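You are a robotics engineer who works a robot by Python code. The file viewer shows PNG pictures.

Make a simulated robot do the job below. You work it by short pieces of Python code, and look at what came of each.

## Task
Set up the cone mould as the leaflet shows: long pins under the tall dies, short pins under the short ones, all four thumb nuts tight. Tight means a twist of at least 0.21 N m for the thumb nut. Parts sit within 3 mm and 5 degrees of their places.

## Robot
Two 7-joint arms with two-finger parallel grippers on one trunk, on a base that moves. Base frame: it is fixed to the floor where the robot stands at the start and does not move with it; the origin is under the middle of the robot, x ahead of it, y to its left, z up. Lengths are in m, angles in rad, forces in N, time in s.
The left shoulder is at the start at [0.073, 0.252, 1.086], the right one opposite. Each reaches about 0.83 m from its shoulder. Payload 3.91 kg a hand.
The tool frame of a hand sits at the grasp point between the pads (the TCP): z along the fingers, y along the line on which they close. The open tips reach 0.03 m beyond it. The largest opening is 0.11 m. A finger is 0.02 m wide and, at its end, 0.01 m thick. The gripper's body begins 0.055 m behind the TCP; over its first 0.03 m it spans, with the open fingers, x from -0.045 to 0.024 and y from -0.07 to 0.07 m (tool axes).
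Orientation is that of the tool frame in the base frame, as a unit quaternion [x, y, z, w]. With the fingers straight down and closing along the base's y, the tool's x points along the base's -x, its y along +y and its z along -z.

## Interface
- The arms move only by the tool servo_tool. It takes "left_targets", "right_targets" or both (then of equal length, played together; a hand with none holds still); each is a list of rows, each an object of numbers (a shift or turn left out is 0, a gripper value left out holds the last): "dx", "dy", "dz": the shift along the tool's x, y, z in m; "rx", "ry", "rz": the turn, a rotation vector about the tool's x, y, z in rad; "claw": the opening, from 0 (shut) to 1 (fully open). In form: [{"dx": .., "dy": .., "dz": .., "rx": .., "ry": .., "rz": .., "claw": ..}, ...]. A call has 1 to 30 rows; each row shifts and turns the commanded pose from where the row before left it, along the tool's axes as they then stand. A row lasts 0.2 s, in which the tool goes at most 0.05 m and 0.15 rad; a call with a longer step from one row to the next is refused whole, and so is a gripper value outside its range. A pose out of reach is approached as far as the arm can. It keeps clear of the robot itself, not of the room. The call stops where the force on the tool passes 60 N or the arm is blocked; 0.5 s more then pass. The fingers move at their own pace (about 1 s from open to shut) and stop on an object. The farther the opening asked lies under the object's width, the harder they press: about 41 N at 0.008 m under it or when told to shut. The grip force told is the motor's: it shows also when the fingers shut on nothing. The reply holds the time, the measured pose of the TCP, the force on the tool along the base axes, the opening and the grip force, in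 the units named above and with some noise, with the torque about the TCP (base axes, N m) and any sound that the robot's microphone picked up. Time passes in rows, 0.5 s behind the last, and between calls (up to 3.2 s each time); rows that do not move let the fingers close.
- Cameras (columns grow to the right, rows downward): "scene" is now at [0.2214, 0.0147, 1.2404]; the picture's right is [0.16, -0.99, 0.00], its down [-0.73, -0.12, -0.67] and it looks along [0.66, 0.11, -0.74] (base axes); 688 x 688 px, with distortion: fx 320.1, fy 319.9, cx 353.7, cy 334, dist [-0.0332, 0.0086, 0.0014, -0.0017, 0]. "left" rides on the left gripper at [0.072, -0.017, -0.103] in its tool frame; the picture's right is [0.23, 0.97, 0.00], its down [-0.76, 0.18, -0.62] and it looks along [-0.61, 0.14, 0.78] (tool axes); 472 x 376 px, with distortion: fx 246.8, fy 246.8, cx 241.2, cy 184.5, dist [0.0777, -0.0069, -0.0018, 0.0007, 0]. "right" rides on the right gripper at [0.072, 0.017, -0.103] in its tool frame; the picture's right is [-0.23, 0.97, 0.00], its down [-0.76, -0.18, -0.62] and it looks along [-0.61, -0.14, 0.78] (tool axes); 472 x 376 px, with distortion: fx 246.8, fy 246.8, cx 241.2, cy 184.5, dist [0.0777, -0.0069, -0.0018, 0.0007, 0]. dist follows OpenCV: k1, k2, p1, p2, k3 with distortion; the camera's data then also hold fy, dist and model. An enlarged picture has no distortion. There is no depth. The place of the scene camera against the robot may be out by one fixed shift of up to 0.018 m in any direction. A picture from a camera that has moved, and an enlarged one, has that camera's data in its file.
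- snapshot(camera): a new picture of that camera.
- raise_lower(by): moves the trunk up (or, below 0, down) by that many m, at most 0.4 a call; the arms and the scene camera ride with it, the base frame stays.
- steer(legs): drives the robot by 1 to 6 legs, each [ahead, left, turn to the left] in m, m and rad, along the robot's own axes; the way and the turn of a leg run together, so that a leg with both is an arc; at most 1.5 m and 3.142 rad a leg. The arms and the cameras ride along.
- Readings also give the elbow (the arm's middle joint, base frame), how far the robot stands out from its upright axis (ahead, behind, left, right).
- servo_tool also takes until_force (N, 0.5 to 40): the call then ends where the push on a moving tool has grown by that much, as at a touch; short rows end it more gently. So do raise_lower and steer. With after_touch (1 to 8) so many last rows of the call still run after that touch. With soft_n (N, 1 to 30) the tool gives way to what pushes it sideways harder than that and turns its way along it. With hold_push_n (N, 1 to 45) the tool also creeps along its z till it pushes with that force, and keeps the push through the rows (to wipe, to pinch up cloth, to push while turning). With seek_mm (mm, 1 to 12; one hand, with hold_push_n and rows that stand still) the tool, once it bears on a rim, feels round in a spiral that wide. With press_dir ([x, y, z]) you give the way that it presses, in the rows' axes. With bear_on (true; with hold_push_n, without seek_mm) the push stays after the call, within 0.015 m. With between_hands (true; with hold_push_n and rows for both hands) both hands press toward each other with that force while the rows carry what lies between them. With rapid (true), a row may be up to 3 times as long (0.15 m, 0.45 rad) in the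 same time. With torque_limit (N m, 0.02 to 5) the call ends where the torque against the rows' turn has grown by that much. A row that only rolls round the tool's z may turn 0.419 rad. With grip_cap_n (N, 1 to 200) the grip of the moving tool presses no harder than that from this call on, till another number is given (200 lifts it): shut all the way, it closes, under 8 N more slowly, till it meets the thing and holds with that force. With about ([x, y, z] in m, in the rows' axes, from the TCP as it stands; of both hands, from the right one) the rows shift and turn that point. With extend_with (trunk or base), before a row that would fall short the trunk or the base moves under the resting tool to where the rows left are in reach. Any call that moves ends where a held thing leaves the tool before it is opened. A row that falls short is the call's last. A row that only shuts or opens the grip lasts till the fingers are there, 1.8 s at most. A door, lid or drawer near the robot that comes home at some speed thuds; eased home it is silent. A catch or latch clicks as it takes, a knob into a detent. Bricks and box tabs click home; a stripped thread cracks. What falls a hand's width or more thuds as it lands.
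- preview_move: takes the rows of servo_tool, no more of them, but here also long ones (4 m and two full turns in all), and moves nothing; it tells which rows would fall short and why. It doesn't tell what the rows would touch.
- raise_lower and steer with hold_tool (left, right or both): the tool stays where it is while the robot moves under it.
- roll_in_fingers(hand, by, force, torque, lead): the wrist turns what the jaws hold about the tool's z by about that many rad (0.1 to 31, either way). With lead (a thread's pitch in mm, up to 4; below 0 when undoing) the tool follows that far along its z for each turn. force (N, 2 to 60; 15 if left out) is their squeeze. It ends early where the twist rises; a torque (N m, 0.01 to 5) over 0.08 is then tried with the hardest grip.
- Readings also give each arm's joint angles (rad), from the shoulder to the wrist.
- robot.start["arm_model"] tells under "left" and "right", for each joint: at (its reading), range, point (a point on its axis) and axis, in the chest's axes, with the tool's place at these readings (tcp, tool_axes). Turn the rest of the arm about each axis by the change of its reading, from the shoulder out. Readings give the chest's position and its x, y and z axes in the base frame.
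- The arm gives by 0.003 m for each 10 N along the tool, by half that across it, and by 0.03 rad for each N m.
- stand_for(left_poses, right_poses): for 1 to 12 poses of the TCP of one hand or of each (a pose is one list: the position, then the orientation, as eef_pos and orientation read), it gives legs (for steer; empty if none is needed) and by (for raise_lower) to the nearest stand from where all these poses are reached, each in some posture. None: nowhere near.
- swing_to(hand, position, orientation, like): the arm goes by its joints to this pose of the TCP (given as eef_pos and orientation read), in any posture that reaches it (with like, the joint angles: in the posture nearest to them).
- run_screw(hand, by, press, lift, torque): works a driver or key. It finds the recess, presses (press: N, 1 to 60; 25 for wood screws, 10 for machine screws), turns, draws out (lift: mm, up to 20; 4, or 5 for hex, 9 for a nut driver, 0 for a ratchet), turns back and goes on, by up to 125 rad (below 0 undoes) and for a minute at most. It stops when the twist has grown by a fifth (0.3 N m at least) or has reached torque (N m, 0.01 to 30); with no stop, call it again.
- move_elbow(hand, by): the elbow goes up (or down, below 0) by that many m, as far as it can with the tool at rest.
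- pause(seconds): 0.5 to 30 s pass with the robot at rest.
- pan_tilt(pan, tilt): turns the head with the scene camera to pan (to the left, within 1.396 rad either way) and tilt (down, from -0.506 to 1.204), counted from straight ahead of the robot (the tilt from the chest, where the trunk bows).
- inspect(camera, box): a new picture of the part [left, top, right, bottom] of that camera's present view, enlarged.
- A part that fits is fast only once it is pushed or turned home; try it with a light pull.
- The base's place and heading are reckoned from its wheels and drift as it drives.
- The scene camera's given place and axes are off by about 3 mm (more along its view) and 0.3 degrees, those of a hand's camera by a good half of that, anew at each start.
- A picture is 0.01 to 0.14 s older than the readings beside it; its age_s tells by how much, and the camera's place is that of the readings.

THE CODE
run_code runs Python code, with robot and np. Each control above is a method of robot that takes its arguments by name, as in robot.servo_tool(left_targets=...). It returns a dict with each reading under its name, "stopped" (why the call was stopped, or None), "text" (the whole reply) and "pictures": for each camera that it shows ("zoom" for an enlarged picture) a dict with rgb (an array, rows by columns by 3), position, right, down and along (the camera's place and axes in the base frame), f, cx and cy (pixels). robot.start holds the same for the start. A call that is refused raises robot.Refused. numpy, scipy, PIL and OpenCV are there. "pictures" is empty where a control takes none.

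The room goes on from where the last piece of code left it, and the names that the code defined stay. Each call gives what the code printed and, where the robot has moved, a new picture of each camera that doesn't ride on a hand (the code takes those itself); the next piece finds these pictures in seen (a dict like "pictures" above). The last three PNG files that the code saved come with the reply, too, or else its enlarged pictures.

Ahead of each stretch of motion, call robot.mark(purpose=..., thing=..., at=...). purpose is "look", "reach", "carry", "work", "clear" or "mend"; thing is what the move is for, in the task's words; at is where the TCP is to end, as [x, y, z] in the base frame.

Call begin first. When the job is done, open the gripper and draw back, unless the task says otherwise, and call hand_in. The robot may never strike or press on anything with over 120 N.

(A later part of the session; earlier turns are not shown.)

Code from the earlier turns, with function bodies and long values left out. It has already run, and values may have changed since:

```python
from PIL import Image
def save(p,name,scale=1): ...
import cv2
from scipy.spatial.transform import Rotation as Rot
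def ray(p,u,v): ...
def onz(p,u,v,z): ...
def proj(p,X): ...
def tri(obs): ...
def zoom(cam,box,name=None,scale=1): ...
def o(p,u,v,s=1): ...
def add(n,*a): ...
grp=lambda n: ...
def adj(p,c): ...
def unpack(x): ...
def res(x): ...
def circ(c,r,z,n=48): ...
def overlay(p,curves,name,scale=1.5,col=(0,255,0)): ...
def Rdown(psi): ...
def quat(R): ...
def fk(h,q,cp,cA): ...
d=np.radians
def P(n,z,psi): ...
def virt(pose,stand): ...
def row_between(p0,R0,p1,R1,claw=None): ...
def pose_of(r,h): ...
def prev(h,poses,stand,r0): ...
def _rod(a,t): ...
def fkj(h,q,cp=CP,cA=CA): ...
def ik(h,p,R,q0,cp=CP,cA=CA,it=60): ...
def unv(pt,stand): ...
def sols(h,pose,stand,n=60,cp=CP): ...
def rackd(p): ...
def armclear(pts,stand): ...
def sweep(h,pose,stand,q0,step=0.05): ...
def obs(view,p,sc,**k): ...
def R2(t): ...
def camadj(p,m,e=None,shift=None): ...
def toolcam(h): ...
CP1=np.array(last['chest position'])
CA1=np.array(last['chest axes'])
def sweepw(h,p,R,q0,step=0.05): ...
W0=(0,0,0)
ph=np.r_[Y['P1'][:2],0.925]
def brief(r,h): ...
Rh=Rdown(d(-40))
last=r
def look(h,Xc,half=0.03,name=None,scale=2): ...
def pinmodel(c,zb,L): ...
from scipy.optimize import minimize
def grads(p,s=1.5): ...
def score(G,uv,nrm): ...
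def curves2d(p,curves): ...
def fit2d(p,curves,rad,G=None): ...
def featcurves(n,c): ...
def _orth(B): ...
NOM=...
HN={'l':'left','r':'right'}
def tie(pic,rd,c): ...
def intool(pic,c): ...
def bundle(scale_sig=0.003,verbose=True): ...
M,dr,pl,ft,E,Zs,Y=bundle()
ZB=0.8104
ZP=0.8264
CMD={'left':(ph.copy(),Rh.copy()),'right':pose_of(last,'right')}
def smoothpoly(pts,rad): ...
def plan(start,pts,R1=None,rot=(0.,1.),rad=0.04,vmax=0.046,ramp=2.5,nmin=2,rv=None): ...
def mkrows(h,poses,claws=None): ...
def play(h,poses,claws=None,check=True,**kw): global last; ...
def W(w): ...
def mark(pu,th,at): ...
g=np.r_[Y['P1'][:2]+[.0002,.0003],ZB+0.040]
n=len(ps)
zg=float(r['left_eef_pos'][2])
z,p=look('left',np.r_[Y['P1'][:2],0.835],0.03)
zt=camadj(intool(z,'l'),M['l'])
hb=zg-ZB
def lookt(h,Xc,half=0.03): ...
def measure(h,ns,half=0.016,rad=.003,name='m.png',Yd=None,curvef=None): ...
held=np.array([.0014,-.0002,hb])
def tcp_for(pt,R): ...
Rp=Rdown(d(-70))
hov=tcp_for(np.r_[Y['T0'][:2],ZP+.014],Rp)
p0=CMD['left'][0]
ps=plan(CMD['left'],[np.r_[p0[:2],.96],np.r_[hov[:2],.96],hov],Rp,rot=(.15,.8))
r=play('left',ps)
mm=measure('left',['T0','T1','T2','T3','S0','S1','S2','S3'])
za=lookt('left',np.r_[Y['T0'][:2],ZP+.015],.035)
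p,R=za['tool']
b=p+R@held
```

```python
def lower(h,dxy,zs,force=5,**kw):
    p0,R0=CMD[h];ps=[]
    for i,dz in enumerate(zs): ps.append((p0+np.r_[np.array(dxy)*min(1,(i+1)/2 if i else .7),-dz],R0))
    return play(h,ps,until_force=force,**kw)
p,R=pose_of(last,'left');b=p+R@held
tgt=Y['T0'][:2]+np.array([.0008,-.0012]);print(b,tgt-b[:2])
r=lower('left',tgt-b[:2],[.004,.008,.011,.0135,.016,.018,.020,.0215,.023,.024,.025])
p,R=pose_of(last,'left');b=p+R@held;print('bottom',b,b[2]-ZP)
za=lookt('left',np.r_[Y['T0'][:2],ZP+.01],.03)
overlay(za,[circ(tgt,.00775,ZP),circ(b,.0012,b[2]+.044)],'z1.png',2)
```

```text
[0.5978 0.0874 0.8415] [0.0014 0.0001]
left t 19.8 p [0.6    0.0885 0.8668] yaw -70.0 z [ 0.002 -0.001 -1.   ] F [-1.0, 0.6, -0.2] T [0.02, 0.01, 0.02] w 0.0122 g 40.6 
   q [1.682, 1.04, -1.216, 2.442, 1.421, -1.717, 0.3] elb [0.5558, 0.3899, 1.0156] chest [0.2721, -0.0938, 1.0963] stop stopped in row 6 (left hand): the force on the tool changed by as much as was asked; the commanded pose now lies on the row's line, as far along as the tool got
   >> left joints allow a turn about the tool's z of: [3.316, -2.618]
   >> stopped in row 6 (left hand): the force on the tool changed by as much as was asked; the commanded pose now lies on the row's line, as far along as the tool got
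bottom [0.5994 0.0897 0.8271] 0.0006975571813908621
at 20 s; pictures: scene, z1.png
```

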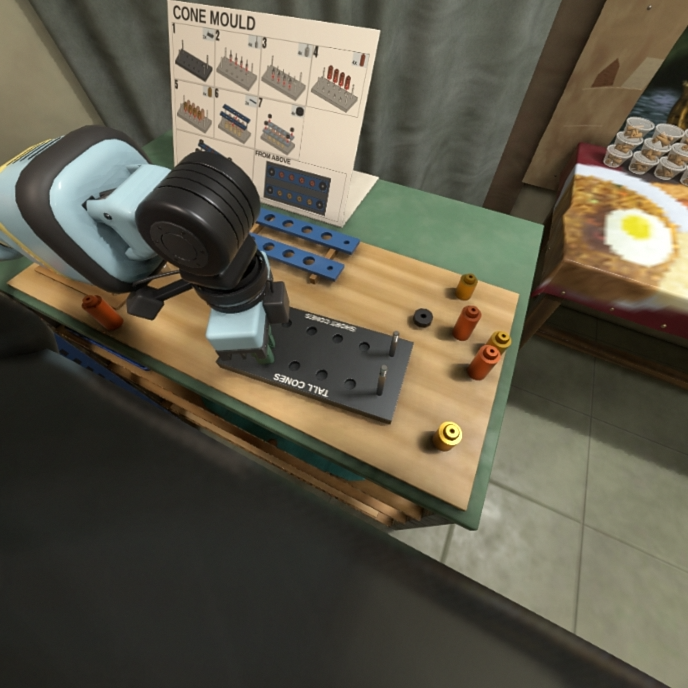

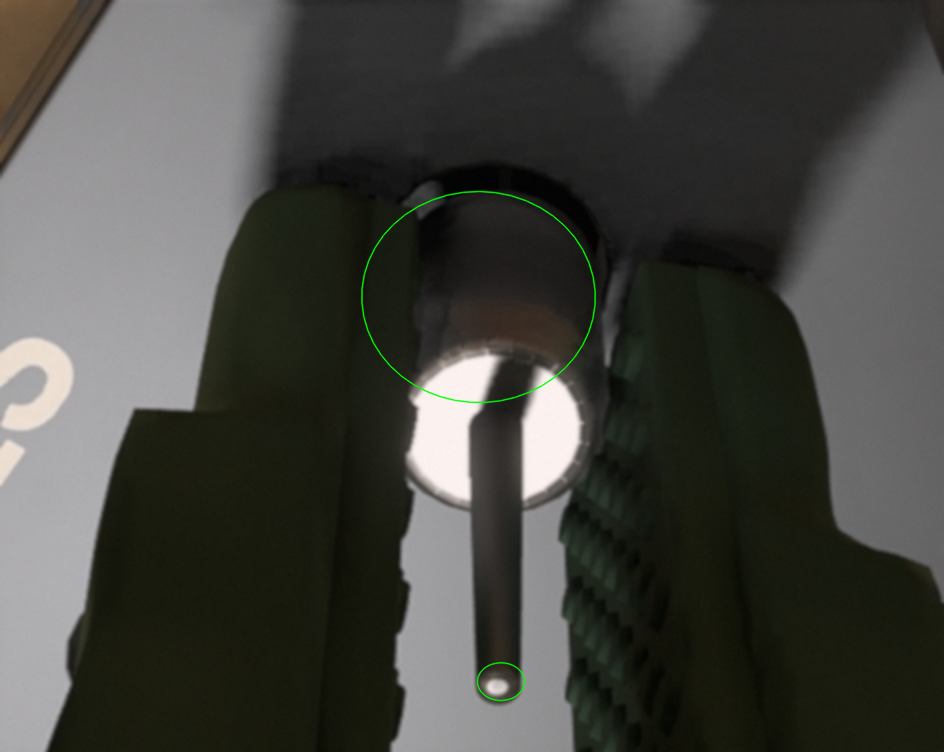

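```python
za=lookt('left',np.r_[Y['T0'][:2],ZP+.002],.02)
zt=camadj(intool(za,'l'),M['l'])
def bright(p,gam=.55):
    q=dict(p);q['rgb']=(255*(p['rgb']/255.)**gam).astype(np.uint8);return q
def arc(c,r,z,a0,a1,n=24):
    a=np.radians(np.linspace(a0,a1,n));return np.c_[c[0]+r*np.cos(a),c[1]+r*np.sin(a),np.full(n,z)]
def fit3(p,cf,x0,rad=.002,step=.0002,G=None,s=1.5):
    G=G or grads(p,s);x0=np.array(x0,float)
    uv,n=curves2d(p,cf(x0));J=[(curves2d(p,cf(x0+e*1e-3))[0]-uv)/1e-3 for e in np.eye(len(x0))]
    a=np.arange(-rad,rad+1e-9,step);g=np.stack(np.meshgrid(a,a),-1).reshape(-1,2)
    sc=score(G,uv[None]+g[:,0,None,None]*J[0]+g[:,1,None,None]*J[1],n[None]);b=x0.copy();b[:2]+=g[sc.argmax()]
    rr=minimize(lambda x:-score(G,*curves2d(p,cf(x))),b,method='Nelder-Mead',options=dict(xatol=1e-5,fatol=1e-6,initial_simplex=np.vstack([b,b+np.eye(len(b))*1e-4])))
    return rr.x,-rr.fun
ch=lambda x:[arc(x,.0077,hb+.0003,-50,80)];cp_=lambda x:[arc(x,.0069,hb-.001,-50,70)]
xh,s1=fit3(zt,ch,[.0025,0],rad=.001);xp,s2=fit3(zt,cp_,held[:2],rad=.0008);print(xh,s1,xp,s2)
overlay(bright(zt),ch(xh)+cp_(xp),'z1.png',2);save(bright(zt),'z2.png',2)
for n in('S0','T0'):
    q=camadj(mm[n]['z'],M['l']);print(n,fit3(q,lambda x:[circ(x,x[2],ZP)],[*mm[n]['pos'][:2],.0077],rad=.0004))
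print(last['left_eef_pos'],za['given']-za['position'])
```

```text
[ 0.0015 -0.0007] 0.5354735181112179 [ 0.0014 -0.0004] 0.6394172912493398
S0 (array([0.6593, 0.0841, 0.0079]), np.float64(0.5546340915894745))
T0 (array([0.5991, 0.0873, 0.0079]), np.float64(0.46142466511614916))
[0.6, 0.0885, 0.8668] [-0.0006  0.0017  0.0005]
at 20 s; pictures: z1.png, z2.png
```

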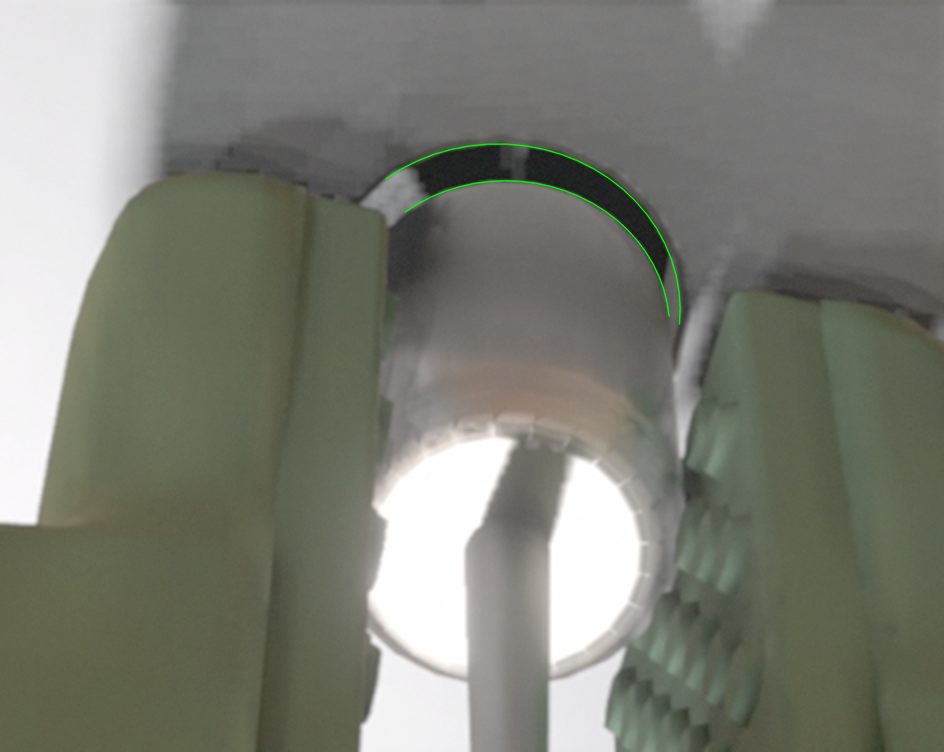

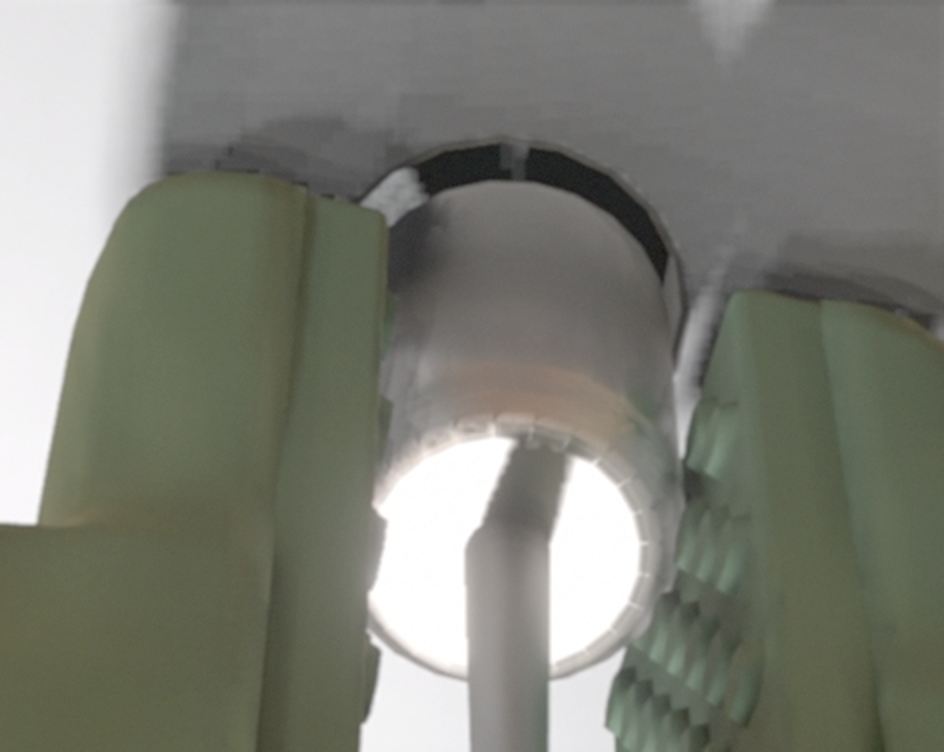

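```python
CMD['left']=(np.r_[hov[:2]+[.0014,.0001],.8665],Rp)
dxy=(Rp@np.array([.0006,-.0003,0]))[:2]
mark('mend','long pin',CMD['left'][0]+np.r_[dxy,-.008])
pc=CMD['left'][0].copy()
r=lower('left',dxy,[-.0005,.0005,.002,.0035,.005,.0065,.008,.009,.010,.011],force=6)
za=lookt('left',np.r_[Y['T0'][:2],ZP+.005],.025);save(bright(za),'z1.png',1.6);print(za['given']-za['position'])
```

```text
left t 22.2 p [0.5997 0.0873 0.861 ] yaw -70.0 z [ 0.002 -0.001 -1.   ] F [-0.4, 0.3, 1.1] T [0.01, 0.04, 0.0] w 0.0122 g 40.5 
   q [1.667, 1.042, -1.225, 2.44, 1.4, -1.707, 0.295] elb [0.5533, 0.3913, 1.0119] chest [0.2722, -0.0939, 1.0963] stop stopped in row 9 (left hand): the force on the tool changed by as much as was asked; the commanded pose now lies on the row's line, as far along as the tool got
   >> left joints allow a turn about the tool's z of: [3.316, -2.793]
   >> stopped in row 9 (left hand): the force on the tool changed by as much as was asked; the commanded pose now lies on the row's line, as far along as the tool got
[-0.0009  0.0029  0.0005]
at 22 s; pictures: scene, z1.png
```

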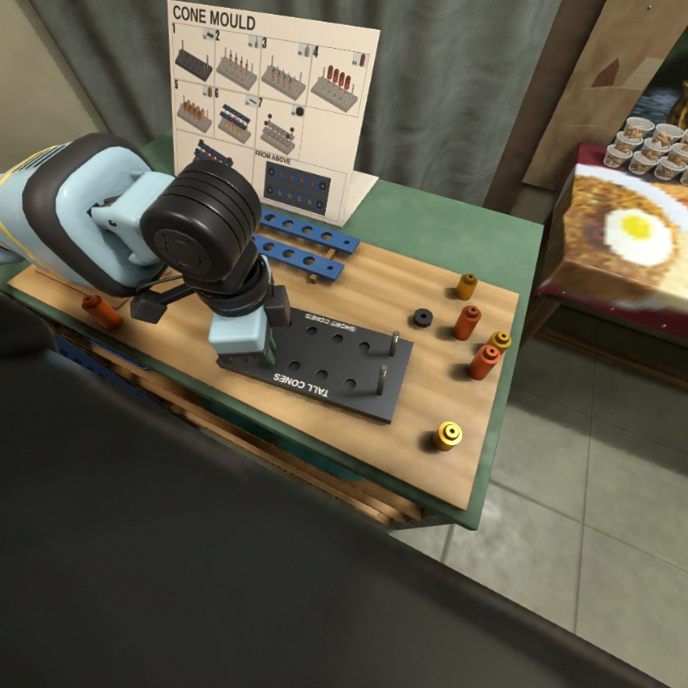

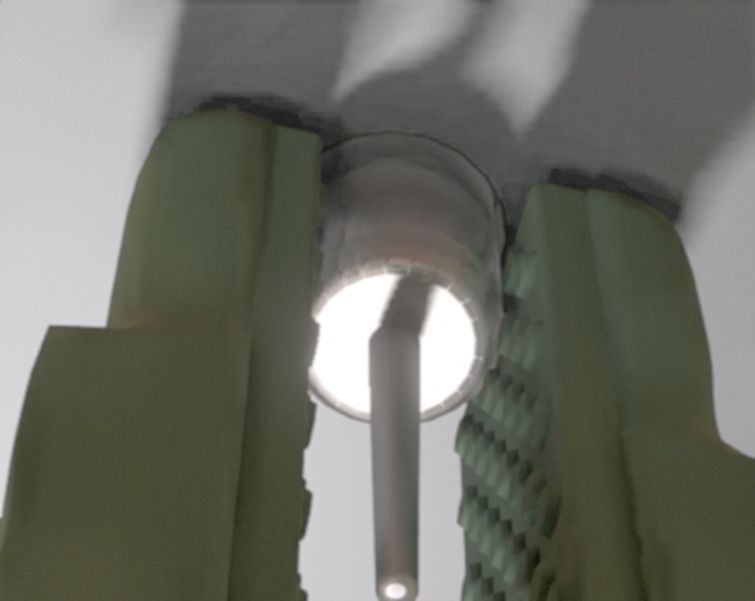

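```python
CMD['left']=(np.r_[pc[:2]+dxy,.8608],Rp)
VAR={'left':np.array([.2,.2,.8])**2,'right':np.array([1.,1,1])**2}
def play(h,poses,claws=None,check=True,**kw):
    global last
    rows=mkrows(h,poses,claws);assert len(rows)<=30,len(rows)
    if check:
        pv=robot.preview_move(**{h+'_targets':rows})
        if 'every row is in reach' not in pv['text']: raise RuntimeError(pv['text'])
    r=robot.servo_tool(**{h+'_targets':rows},**kw);last=r;brief(r,h)
    pm,Rm=pose_of(r,h)
    if r['stopped'] and "on the row's line" in r['stopped'] and np.linalg.norm(pm[:2]-poses[-1][0][:2])<.004:
        CMD[h]=(np.r_[poses[-1][0][:2],pm[2]],poses[-1][1].copy());VAR[h][2]=.8**2
    elif r['stopped'] or any(k in kw for k in('hold_push_n','soft_n')): CMD[h]=(pm,Rm if r['stopped'] else poses[-1][1].copy());VAR[h][:]=.8**2
    else:
        e=pm-poses[-1][0];print('   rows',len(rows),'meas-cmd mm',(e*1000).round(1),'mrad',(Rot.from_matrix(Rm@poses[-1][1].T).as_rotvec()*1000).round(1))
        VAR[h]+=.05**2;K=VAR[h]/(VAR[h]+.9**2);VAR[h]*=1-K
        CMD[h]=(poses[-1][0]+K*e*(np.abs(e)<.004),poses[-1][1].copy())
    return r
def brief(r,h):
    p,R=pose_of(r,h)
    print(h,'t',r['time_s'],'p',p,'yaw %.1f'%np.degrees(np.arctan2(-R[1,0],-R[0,0])),'F',r[h+'_contact_force'],'T',r[h+'_torque'],'w',r[h+'_gripper_width'],'g',r[h+'_finger_force'],'\n   q',r[h+'_joint angles'],'elb',r[h+'_elbow'],'chz',r['chest position'][2])
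    known=('time_s','left_','right_','trunk travel','robot x','stands out','chest ','head pan','stops so far','left joints allow','right joints allow')
    for l in r['text'].split('\n'):
        if not l.startswith(known): print('   >>',l)
def tie(pic,rd,c):
    if c=='s' or pic.get('tied'): return pic
    p,R=CMD[HN[c]];t,B=NOM[c]
    pic['given']=np.array(pic['position']);pic['position']=p+R@t;pic['right'],pic['down'],pic['along']=(R@B).T;pic['tied']=True;pic['tool']=(p.copy(),R.copy());return pic
def release(h,w,thing):
    mark('clear',thing,CMD[h][0]+[0,0,.08]);return play(h,[CMD[h]],{0:W(w)},check=False)
def fetch(h,g,Rg,wopen,thing,ztr=.955,close=True,mid=(),rot=(.15,.8),claw_i=4,rv=None,**kw):
    p0=CMD[h][0];ps=plan(CMD[h],[np.r_[p0[:2],ztr],*mid,np.r_[g[:2],max(ztr-.015,g[2]+.06)],g],Rg,rot=rot,ramp=3.5,rv=rv);n=len(ps)
    cl={claw_i:W(wopen)}
    if close: ps+=[ps[-1]]*2;cl[n+1]=0.
    mark('reach',thing,g);return play(h,ps,cl,**kw)
def pin_in_hand(h,hb,L,x0=(0,0),name='z1.png',tilt=None):
    p,R=CMD[h];za=lookt(h,p+R@np.array([x0[0],x0[1],hb-.02]),.028);zt=camadj(intool(za,h[0]),M[h[0]])
    cb=lambda x:[arc(x,.0069,hb-.001,-45,65)];ct=lambda x:[circ(x,.0012,hb-L+.0004,24)];cm=lambda x:[circ(x,.0056,hb-.018)]
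    xm,s3=fit3(zt,lambda x:cm(x)+cb(x)+ct(x),x0,rad=.003)
    xb,s1=fit3(zt,cb,xm,rad=.0004);xt,s2=fit3(zt,ct,xm,rad=.0004)
    print('all',xm*1000,'bottom',xb*1000,round(s1,2),'tip',xt*1000,round(s2,2));overlay(bright(zt),cb(xb)+ct(xt)+cm(xm),name,1.6);return xm,xb,xt
release('left',.026,'long pin')
g=np.r_[Y['P2'][:2],ZB+.0395]
r=fetch('left',g,Rdown(d(-15)),.032,'long pin')
hb=CMD['left'][0][2]-ZB
xm,xb,xt=pin_in_hand('left',hb,.044)
ms=measure('scene',['q'],Yd={'q':np.r_[Y['T0'][:2],ZP-.006+.044]},curvef=lambda n,c:[circ(c,.0012,c[2])],half=.04,rad=.003,name=None)
overlay(camadj(ms['q']['z'],M['s']),[circ(Y['T0'],.0077,ZP),circ(Y['T0'],.0057,ZP+.012),circ(Y['T0'],.0012,ZP+.038)],'z2.png',1)
```

```text
left t 22.8 p [0.5997 0.0873 0.861 ] yaw -70.0 F [0.8, 0.1, 0.0] T [0.02, -0.02, -0.01] w 0.0262 g 0.1 
   q [1.667, 1.042, -1.225, 2.44, 1.4, -1.707, 0.295] elb [0.5533, 0.3913, 1.0119] chz 1.0963
   rows 1 meas-cmd mm [-0.3 -0.7  0.2] mrad [-1.1 -1.6 -0.9]
left t 26.6 p [0.7602 0.4036 0.8493] yaw -14.9 F [-0.1, 0.2, 0.3] T [-0.01, 0.0, -0.03] w 0.0122 g 41.0 
   q [1.583, 1.422, -1.114, 1.548, 1.499, -1.508, 0.019] elb [0.4614, 0.4579, 1.0631] chz 1.0977
   rows 17 meas-cmd mm [ 0.2 -0.6 -0.6] mrad [-2.2 -1.7  0.9]
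all [0.113  0.0819] bottom [ 0.8117 -0.1909] 0.28 tip [-0.0066 -0.0168] 0.34
q off mm [ 0.77 -0.55] score 0.536
at 27 s; pictures: scene, z1.png, z2.png
```

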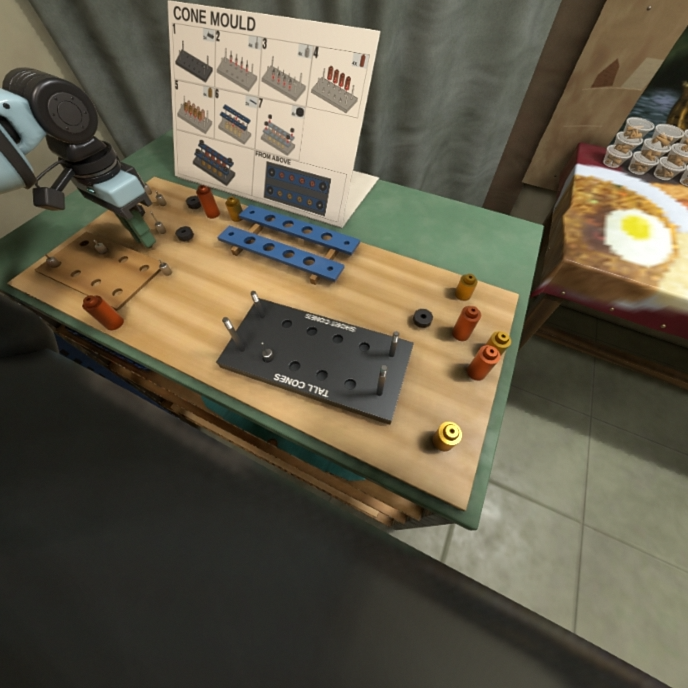

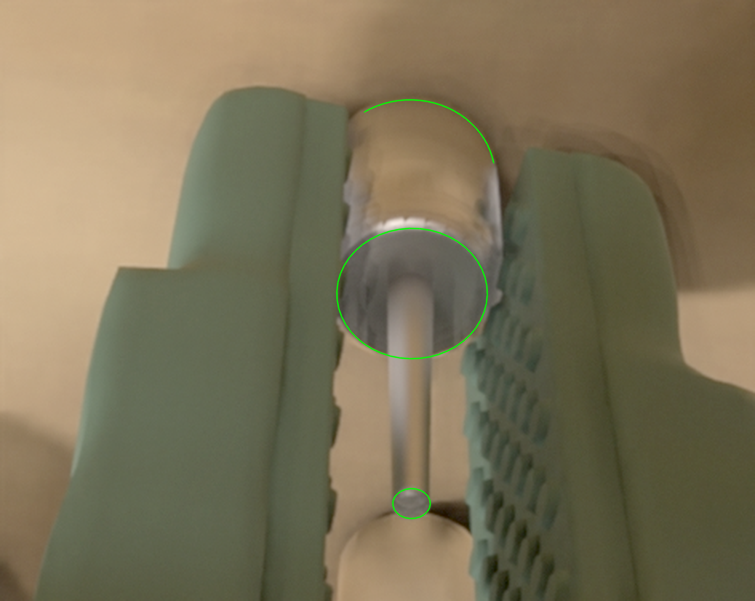

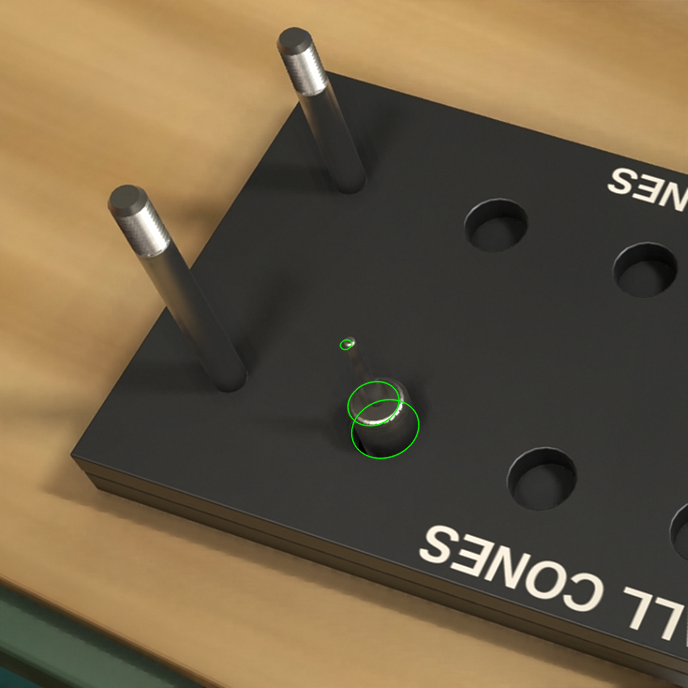

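```python
def carry(h,pt,Rp,held,clear,thing,ztr=.96,mid=(),rot=(.15,.8),final=0.,rv=None):
    hov=np.array(pt)+[0,0,clear]-Rp@held;p0=CMD[h][0]
    ps=plan(CMD[h],[np.r_[p0[:2],max(ztr,p0[2]+.02)],*mid,np.r_[hov[:2],max(ztr,hov[2]+.025)],hov],Rp,rot=rot,ramp=3.5,rv=rv)
    mark('carry',thing,hov-[0,0,clear+final]);return play(h,ps)
def pin_align(h,n,hb,L,x0,name='z1.png'):
    p,R=CMD[h];za=lookt(h,p+R@np.array([x0[0]+.003,x0[1],hb-.014]),.031);zt=camadj(intool(za,h[0]),M[h[0]]);G=grads(zt)
    cb=lambda x:[arc(x,.0069,hb-.001,-45,65)];ct=lambda x:[circ(x,.0012,hb-L+.0004,24)];cm=lambda x:[circ(x,.0056,hb-.018)]
    xb,s1=fit3(zt,cb,x0,rad=.0008,G=G);xt,s2=fit3(zt,ct,x0,rad=.0008,G=G);xm,s3=fit3(zt,cm,x0,rad=.0008,G=G)
    zh=p[2]-ZP;h0=(R.T@(Y[n]-p))[:2];ch=lambda x:[arc(x,.0079,zh,-95,100,40)]
    xh,s4=fit3(zt,ch,h0,rad=.0025,G=G);hw=p+R@np.r_[xh,zh]
    print('pin bottom',xb*1000,round(s1,2),'top',xm*1000,'tip',xt*1000,'| hole',xh*1000,round(s4,2),'world-Y',((hw-Y[n])[:2]*1000).round(2))
    overlay(bright(zt),cb(xb)+ct(xt)+cm(xm)+ch(xh),name,1.6);return xb,xm,xt,xh
held=np.array([.0004,-.0001,hb])
r=carry('left',np.r_[Y['T1'][:2]+[.001,.0006],ZP],Rp,held,.012,'long pin',final=.006)
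xb,xm,xt,xh=pin_align('left','T1',hb,.044,held[:2])
```

```text
left t 30.3 p [0.5968 0.0476 0.8784] yaw -70.0 F [-0.6, 0.9, -0.9] T [-0.01, 0.0, 0.03] w 0.0122 g 41.2 
   q [1.833, 0.906, -1.353, 2.414, 1.461, -1.696, 0.426] elb [0.5902, 0.3509, 1.0308] chz 1.0981
   rows 16 meas-cmd mm [-0.7 -1.4  0.7] mrad [ 0.   0.  -0.9]
pin bottom [ 0.9825 -0.2451] 0.55 top [ 0.5284 -0.3403] tip [-0.1343 -0.0984] | hole [ 0.2909 -0.0229] 0.63 world-Y [1.08 0.45]
at 30 s; pictures: scene, z1.png
```

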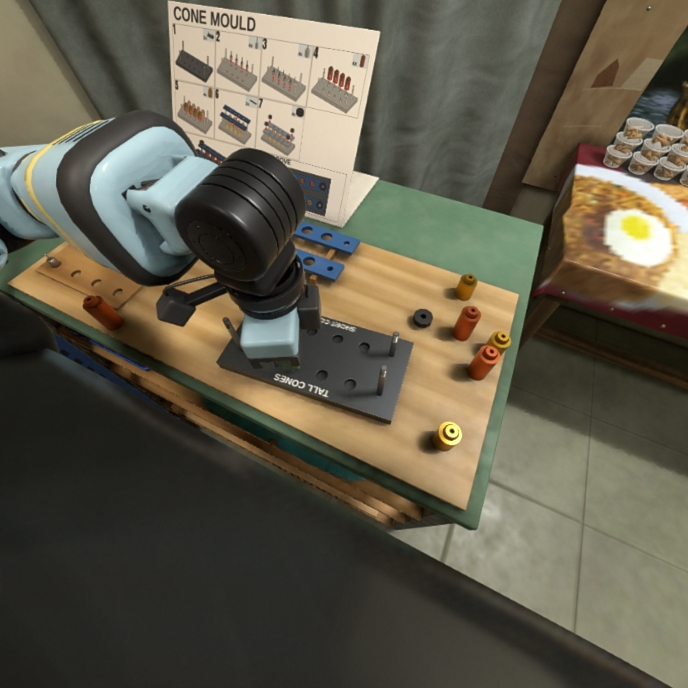

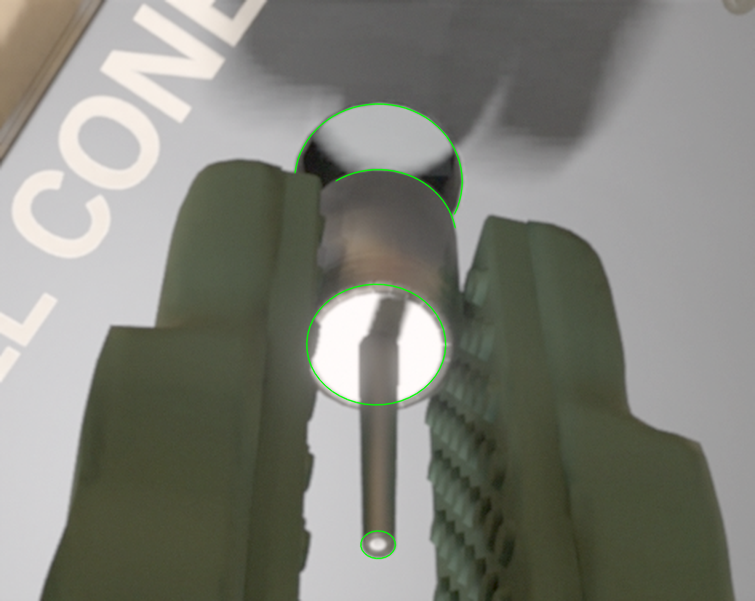

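```python
def insert(h,dtool,clear,depth,force=10):
    dxy=(CMD[h][1]@np.r_[dtool,0])[:2];z0=CMD[h][0][2]
    zs=list(np.arange(.004,clear-.002,.004))+list(np.arange(clear-.002,clear+depth+.0041,.0015))
    r=lower(h,dxy,zs,force=force);print('   sank below the rim by %.1f mm'%((z0-clear-r[h+'_eef_pos'][2])*1000));return r
r=insert('left',xh-xb+[.00035,0],CMD['left'][0][2]-hb-ZP,.006)
za=lookt('left',np.r_[Y['T1'][:2],ZP+.012],.028);save(bright(za),'z1.png',1.3)
```

```text
left t 33.3 p [0.5968 0.0484 0.8591] yaw -70.0 F [0.7, -0.4, 1.2] T [-0.02, 0.0, -0.02] w 0.0122 g 41.7 
   q [1.792, 0.909, -1.377, 2.405, 1.4, -1.674, 0.412] elb [0.588, 0.3565, 1.0258] chz 1.0981
   >> stopped in row 11 (left hand): the force on the tool changed by as much as was asked; the commanded pose now lies on the row's line, as far along as the tool got
   sank below the rim by 6.6 mm
at 33 s; pictures: scene, z1.png
```

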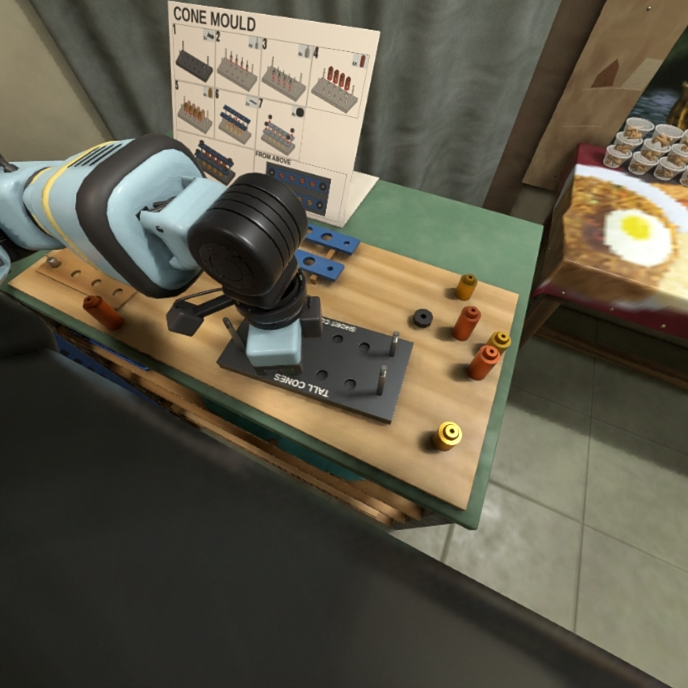

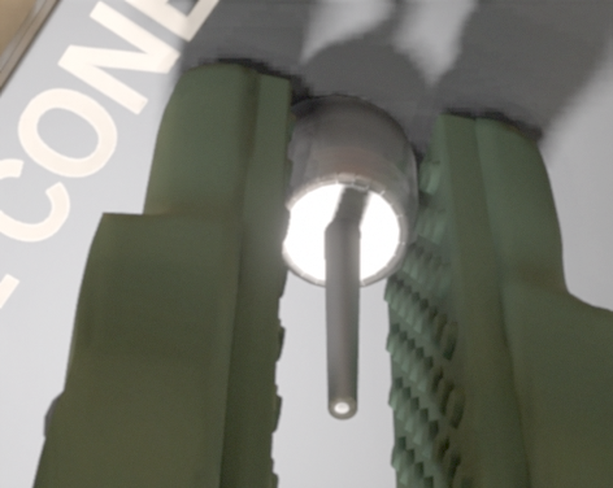

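```python
release('left',.026,'long pin')
g=np.r_[Y['P3'][:2],ZB+.039]
r=fetch('left',g,Rdown(d(-15)),.030,'long pin');assert .011<r['left_gripper_width']<.0135
hb=g[2]-ZB
xm,xb,xt=pin_in_hand('left',hb,.044,name='z2.png')
held=np.r_[(xm+xb)/2,hb]
r=carry('left',np.r_[Y['T2'][:2]+[.001,.0008],ZP],Rp,held,.012,'long pin',final=.006)
xb,xm,xt,xh=pin_align('left','T2',hb,.044,held[:2])
```

```text
left t 33.8 p [0.5968 0.0484 0.8591] yaw -70.0 F [0.4, -0.2, 0.2] T [-0.01, -0.02, 0.0] w 0.026 g 0.0 
   q [1.792, 0.909, -1.377, 2.405, 1.4, -1.674, 0.412] elb [0.588, 0.3565, 1.0258] chz 1.0981
   rows 1 meas-cmd mm [-1.  -0.3  0. ] mrad [ 0.   0.  -0.9]
left t 37.9 p [0.8033 0.4036 0.8491] yaw -15.1 F [0.2, 0.5, 0.0] T [0.0, 0.03, -0.01] w 0.0122 g 40.2 
   q [1.737, 1.295, -1.241, 1.358, 1.482, -1.524, -0.044] elb [0.4955, 0.4402, 1.0549] chz 1.0986
   rows 18 meas-cmd mm [ 1.3  0.5 -0.3] mrad [-0.5 -4.  -1.1]
all [0.3438 0.1917] bottom [ 1.0319 -0.3401] 0.29 tip [0.2459 0.2916] 0.41
left t 41.6 p [0.5951 0.009  0.8774] yaw -69.9 F [0.4, 0.2, 0.5] T [-0.02, 0.01, -0.02] w 0.0122 g 41.5 
   q [1.897, 0.763, -1.428, 2.358, 1.466, -1.679, 0.531] elb [0.6193, 0.3155, 1.0352] chz 1.0979
   rows 17 meas-cmd mm [-0.2  0.  -0. ] mrad [5.6 1.  1.9]
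pin bottom [ 1.1594 -0.3583] 0.56 top [ 0.5733 -0.4717] tip [0.2269 0.1764] | hole [-0.1369 -0.3631] 0.64 world-Y [ 1.   -0.07]
at 42 s; pictures: scene, z2.png, z1.png
```

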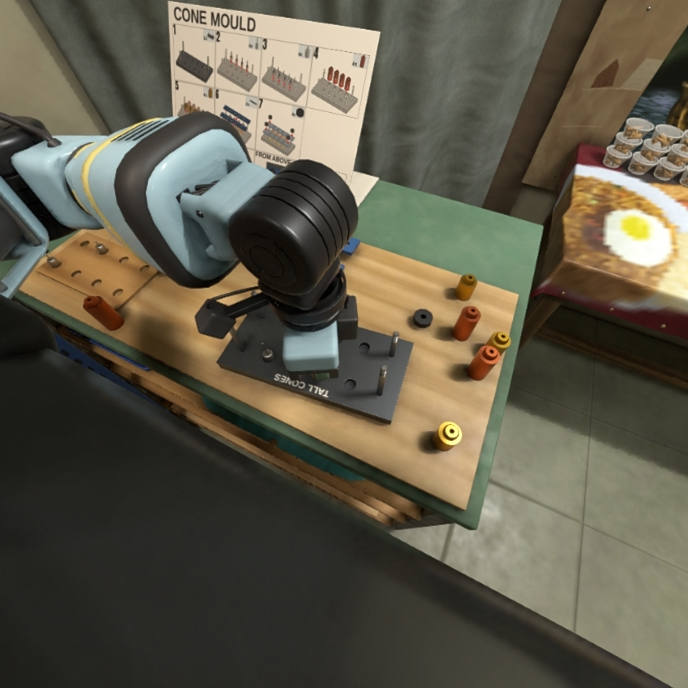

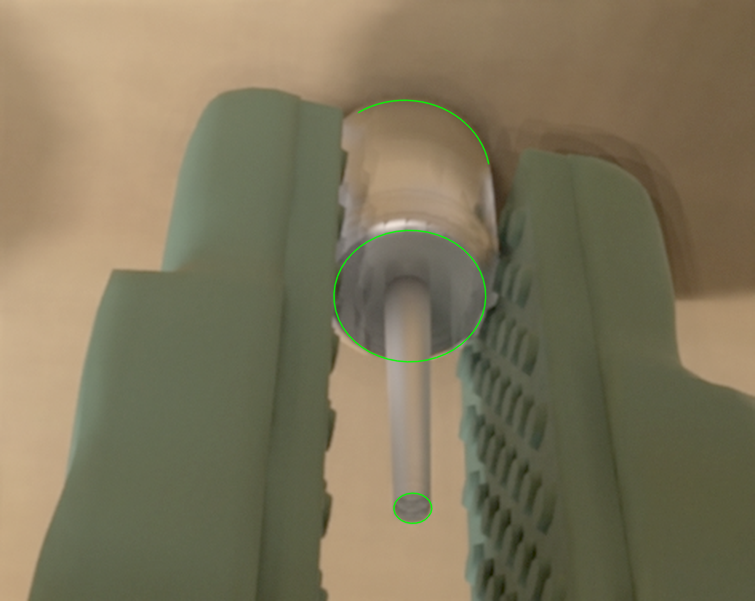

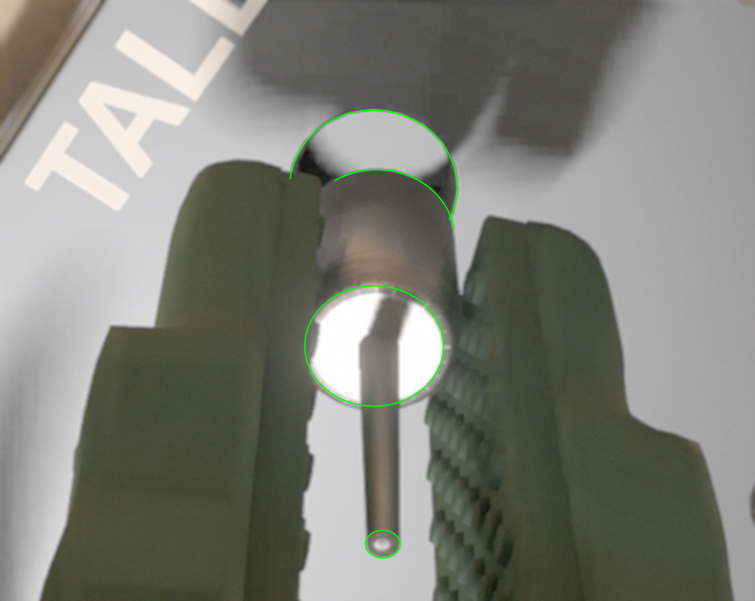

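```python
r=insert('left',xh-xb+[.0004,0],CMD['left'][0][2]-hb-ZP,.006)
def Rtilt(psi,t): return Rdown(psi)@Rot.from_rotvec([0,t,0]).as_matrix()
qn=np.array(last['left_joint angles'])
for psi in (15,30):
  for t in(-15,-20,-25):
    R=Rtilt(d(psi),d(t));tip=np.r_[Y['P4'][:2],ZB+.011];g=tip-R@[0,0,.03]
    for dz in (0,.08):
        q,pts=ik('left',g+[0,0,dz],R,[1.8,1.2,-1.3,1.0,1.5,-1.3,0.3],CP1,CA1,200)
        print(psi,t,R[:,2].round(2),None if q is None else (q.round(2),pts[3].round(3),pts[5].round(3),round(armclear(pts,W0),3)))
```

```text
left t 44.0 p [0.5961 0.008  0.8593] yaw -69.8 F [-0.4, 1.1, 8.5] T [0.03, 0.0, 0.0] w 0.0122 g 41.1 
   q [1.861, 0.763, -1.456, 2.349, 1.407, -1.66, 0.522] elb [0.6201, 0.315, 1.0291] chz 1.098
   rows 11 meas-cmd mm [ 0.5 -0.1  3.9] mrad [ 6.1 -1.8  3.6]
   sank below the rim by 6.1 mm
15 -15 [ 0.25  0.07 -0.97] (array([ 1.86,  1.09, -1.29,  0.73,  1.43, -1.27,  0.07]), array([0.552, 0.4  , 1.051]), array([0.847, 0.49 , 1.034]), np.float64(0.084))
15 -15 [ 0.25  0.07 -0.97] (array([ 2.03,  1.1 , -1.27,  0.75,  1.36, -1.44,  0.06]), array([0.553, 0.402, 1.081]), array([0.847, 0.49 , 1.114]), np.float64(0.084))
15 -20 [ 0.33  0.09 -0.94] (array([ 1.82,  1.18, -1.29,  0.9 ,  1.43, -1.16,  0.15]), array([0.529, 0.419, 1.05 ]), array([0.829, 0.486, 1.028]), np.float64(0.064))
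15 -20 [ 0.33  0.09 -0.94] (array([ 1.98,  1.19, -1.26,  0.92,  1.37, -1.35,  0.15]), array([0.529, 0.421, 1.076]), array([0.829, 0.486, 1.108]), np.float64(0.063))
15 -25 [ 0.41  0.11 -0.91] (array([ 1.77,  1.25, -1.3 ,  1.03,  1.41, -1.05,  0.23]), array([0.509, 0.433, 1.051]), array([0.812, 0.481, 1.021]), np.float64(0.05))
15 -25 [ 0.41  0.11 -0.91] (array([ 1.94,  1.27, -1.26,  1.06,  1.36, -1.24,  0.22]), array([0.508, 0.435, 1.074]), array([0.812, 0.481, 1.101]), np.float64(0.048))
30 -15 [ 0.22  0.13 -0.97] (array([ 1.87,  1.08, -1.32,  0.76,  1.36, -1.28,  0.38]), array([0.554, 0.398, 1.051]), array([0.852, 0.477, 1.034]), np.float64(0.091))
30 -15 [ 0.22  0.13 -0.97] (array([ 2.03,  1.09, -1.29,  0.78,  1.3 , -1.45,  0.37]), array([0.556, 0.4  , 1.081]), array([0.853, 0.477, 1.114]), np.float64(0.091))
30 -20 [ 0.3   0.17 -0.94] (array([ 1.84,  1.16, -1.32,  0.93,  1.33, -1.19,  0.49]), array([0.533, 0.416, 1.051]), array([0.837, 0.468, 1.028]), np.float64(0.074))
30 -20 [ 0.3   0.17 -0.94] (array([ 1.99,  1.17, -1.29,  0.95,  1.28, -1.37,  0.46]), array([0.534, 0.418, 1.077]), array([0.837, 0.468, 1.108]), np.float64(0.073))
30 -25 [ 0.37  0.21 -0.91] (array([ 1.8 ,  1.23, -1.34,  1.06,  1.27, -1.11,  0.59]), array([0.516, 0.428, 1.051]), array([0.821, 0.459, 1.021]), np.float64(0.062))
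30 -25 [ 0.37  0.21 -0.91] (array([ 1.96,  1.24, -1.3 ,  1.09,  1.24, -1.29,  0.55]), array([0.515, 0.431, 1.075]), array([0.821, 0.459, 1.101]), np.float64(0.061))
at 44 s; pictures: scene
```

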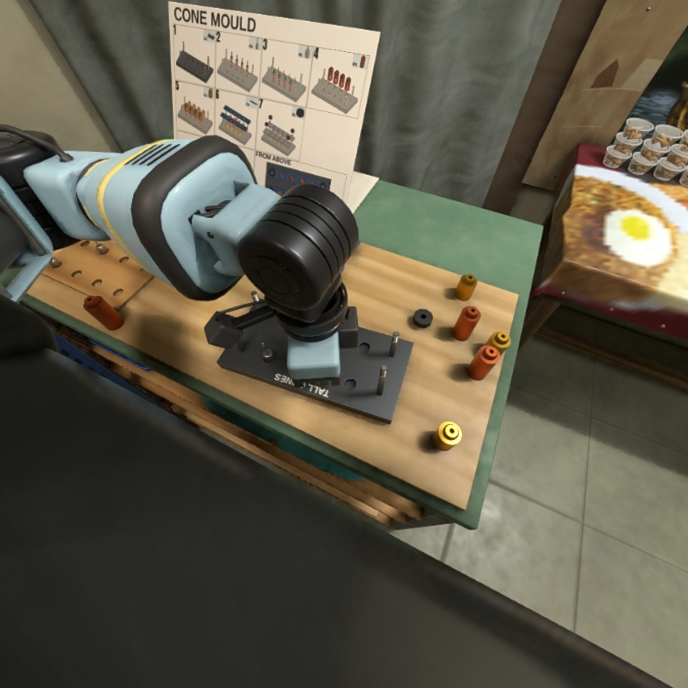

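```python
K=VAR['left'][2]/.81;pz=CMD['left'][0];pz[2]-=K*.0039/(1);print(K,pz)
def play(h,poses,claws=None,check=True,**kw):
    global last
    rows=mkrows(h,poses,claws);assert len(rows)<=30,len(rows)
    if check:
        pv=robot.preview_move(**{h+'_targets':rows})
        if 'every row is in reach' not in pv['text']: raise RuntimeError(pv['text'])
    r=robot.servo_tool(**{h+'_targets':rows},**kw);last=r;brief(r,h)
    pm,Rm=pose_of(r,h)
    if r['stopped'] and "on the row's line" in r['stopped'] and np.linalg.norm(pm[:2]-poses[-1][0][:2])<.004:
        CMD[h]=(np.r_[poses[-1][0][:2],pm[2]],poses[-1][1].copy());VAR[h][2]=.8**2
    elif r['stopped'] or any(k in kw for k in('hold_push_n','soft_n')): CMD[h]=(pm,Rm if r['stopped'] else poses[-1][1].copy());VAR[h][:]=.8**2
    else:
        e=pm-poses[-1][0];print('   rows',len(rows),'meas-cmd mm',(e*1000).round(1),'mrad',(Rot.from_matrix(Rm@poses[-1][1].T).as_rotvec()*1000).round(1))
        K=0
        if np.linalg.norm(r[h+'_contact_force'])<3.5 and len(rows)>2:
            VAR[h]+=.05**2;K=VAR[h]/(VAR[h]+.9**2);VAR[h]*=1-K
        CMD[h]=(poses[-1][0]+K*e*(np.abs(e)<.004),poses[-1][1].copy())
    return r
def release(h,w,thing):
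    mark('clear',thing,CMD[h][0]+[0,0,.08]);fz=last[h+'_contact_force'][2]
    if fz>3:
        q=(CMD[h][0]+[0,0,(fz-1)*.0003],CMD[h][1]);return play(h,[q,q],{1:W(w)},check=False)
    return play(h,[CMD[h]],{0:W(w)},check=False)
def camaz(h): R=CMD[h][1];return np.degrees(np.arctan2(R[1,0],R[0,0]))
def pin_fit(h,held,L,n=None,name='z1.png',rad=.003):
    p,R=CMD[h];b=p+R@held;a=camaz(h);za=lookt(h,b+[0,0,.015],.031);G=grads(za)
    cb=lambda x:[arc(x,.0069,b[2]+.001,a-65,a+45)];ct=lambda x:[circ(x,.0012,b[2]+L-.0004,24)];cm=lambda x:[circ(x,.0056,b[2]+.018)]
    xa,_=fit3(za,lambda x:cm(x)+cb(x)+ct(x),b[:2],rad=rad,G=G)
    xb,s1=fit3(za,cb,xa,rad=.001,G=G);xt,s2=fit3(za,ct,xa,rad=.0008,G=G);xm,s3=fit3(za,cm,xa,rad=.0004,G=G)
    Rl=R2(np.radians(a))@np.diag([1,-1]);tl=lambda x:(Rl.T@(x-b[:2])*1000).round(2)
    print('rel. to assumed: bottom',tl(xb),round(s1,2),'top',tl(xm),'tip',tl(xt));cur=cb(xb)+ct(xt)+cm(xm)
    xb=xb-Rl@[.0004,0];out=[R.T@(np.r_[xb,b[2]]-p)]
    if n:
        ch=lambda x:[arc(x,.0079,ZP,a-100,a+95,40)];xh,s4=fit3(za,ch,Y[n][:2]+[.001,.0004],rad=.0025,G=G);cur+=ch(xh)
        print('hole',tl(xh),round(s4,2),'world-Y',((xh-Y[n][:2])*1000).round(2),'shift',((xh-xb)*1000).round(2));out+=[xh-xb,b[2]-ZP];HOLE[n]=xh
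    overlay(bright(za),cur,name,1.5);return out
HOLE={}
def insert(h,dxy,clear,depth,force=9,over=.0056):
    z0=CMD[h][0][2]
    zs=list(np.arange(.004,clear-.002,.004))+list(np.arange(clear-.002,clear+depth+over,.0015))
    r=lower(h,dxy,zs,force=force);print('   sank below the rim by %.1f mm'%((z0-clear-r[h+'_eef_pos'][2])*1000));return r
release('left',.026,'long pin')
Rg=Rtilt(d(30),d(-15));g=np.r_[Y['P4'][:2],ZB+.010]-Rg@[.001,0,.03]
r=fetch('left',g,Rg,.030,'long pin');assert .011<r['left_gripper_width']<.0135
held=Rg.T@(np.r_[Y['P4'][:2],ZB]-g)
held,=pin_fit('left',held,.044);print(held)
```

```text
0.19384420428162785 [0.5956 0.0081 0.8554]
left t 44.7 p [0.5968 0.0078 0.8579] yaw -69.8 F [-0.1, 0.3, 0.0] T [-0.02, -0.02, 0.01] w 0.0262 g 0.0 
   q [1.857, 0.763, -1.459, 2.349, 1.4, -1.658, 0.522] elb [0.6195, 0.3184, 1.0303] chz 1.0979
   rows 2 meas-cmd mm [ 1.2 -0.3  0.2] mrad [ 4.4 -0.7  3.6]
left t 50.2 p [0.896  0.5012 0.8503] yaw 30.2 F [0.1, 0.3, 0.2] T [0.03, 0.02, 0.03] w 0.0122 g 40.8 
   q [1.852, 1.075, -1.278, 0.756, 1.344, -1.288, 0.377] elb [0.5543, 0.3974, 1.0491] chz 1.0977
   rows 25 meas-cmd mm [-0.1 -0.6  0.7] mrad [-1.   3.8  3.2]
rel. to assumed: bottom [-0.17 -0.2 ] 0.54 top [-0.45  1.3 ] tip [ 0.2  -0.52]
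[ 0.003  -0.0002  0.0398]
at 50 s; pictures: scene, z1.png
```

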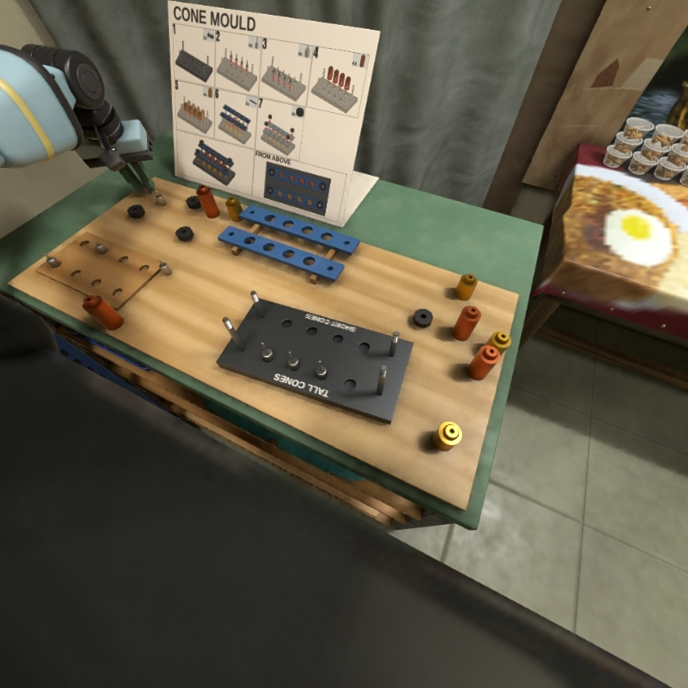

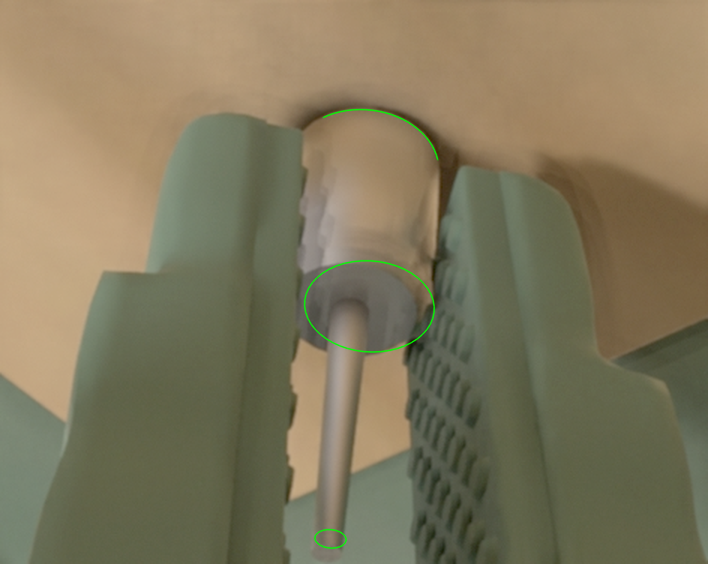

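```python
Rp4=Rtilt(d(-70),d(-15))
r=carry('left',np.r_[Y['T3'][:2]+[.001,0],ZP],Rp4,held,.012,'long pin',final=.006)
held,dxy,cl=pin_fit('left',held,.045,'T3',rad=.001)
```

```text
left t 55.3 p [ 0.5908 -0.025   0.8775] yaw -69.9 F [-0.4, 0.6, -0.3] T [0.01, 0.0, 0.03] w 0.0122 g 40.7 
   q [1.876, 0.803, -1.445, 2.442, 1.297, -1.445, 0.574] elb [0.6097, 0.3245, 1.0357] chz 1.1003
   rows 23 meas-cmd mm [ 0.3 -0.8 -0.1] mrad [0.7 1.7 0.8]
rel. to assumed: bottom [ 0.47 -0.22] 0.65 top [-0.34  0.27] tip [ 2.33 -0.72]
hole [ 0.51 -0.33] 0.69 world-Y [0.54 0.32] shift [-0.25  0.38]
at 55 s; pictures: scene, z1.png
```

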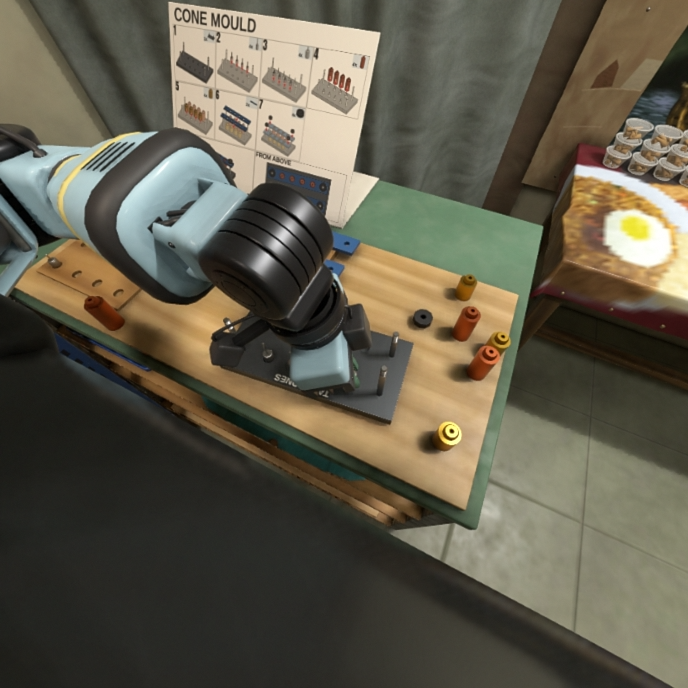

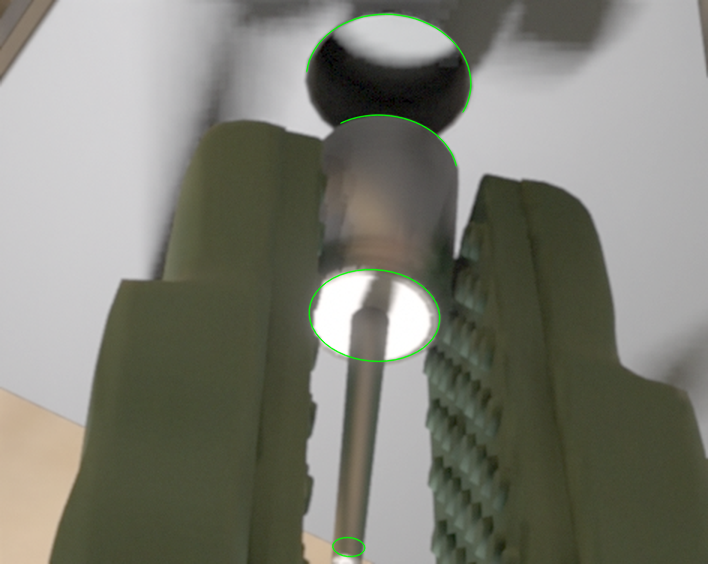

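```python
r=insert('left',dxy,cl,.006)
za=lookt('left',np.r_[Y['T3'][:2],ZP+.012],.028);save(bright(za),'z1.png',1.2)
```

```text
left t 58.2 p [ 0.5897 -0.0241  0.8597] yaw -69.9 F [0.3, -0.1, 0.4] T [0.0, -0.01, -0.01] w 0.0122 g 41.2 
   q [1.836, 0.808, -1.471, 2.436, 1.239, -1.428, 0.565] elb [0.6075, 0.3281, 1.0262] chz 1.1002
   >> stopped in row 12 (left hand): the force on the tool changed by as much as was asked; the commanded pose now lies on the row's line, as far along as the tool got
   sank below the rim by 5.9 mm
at 58 s; pictures: scene, z1.png
```

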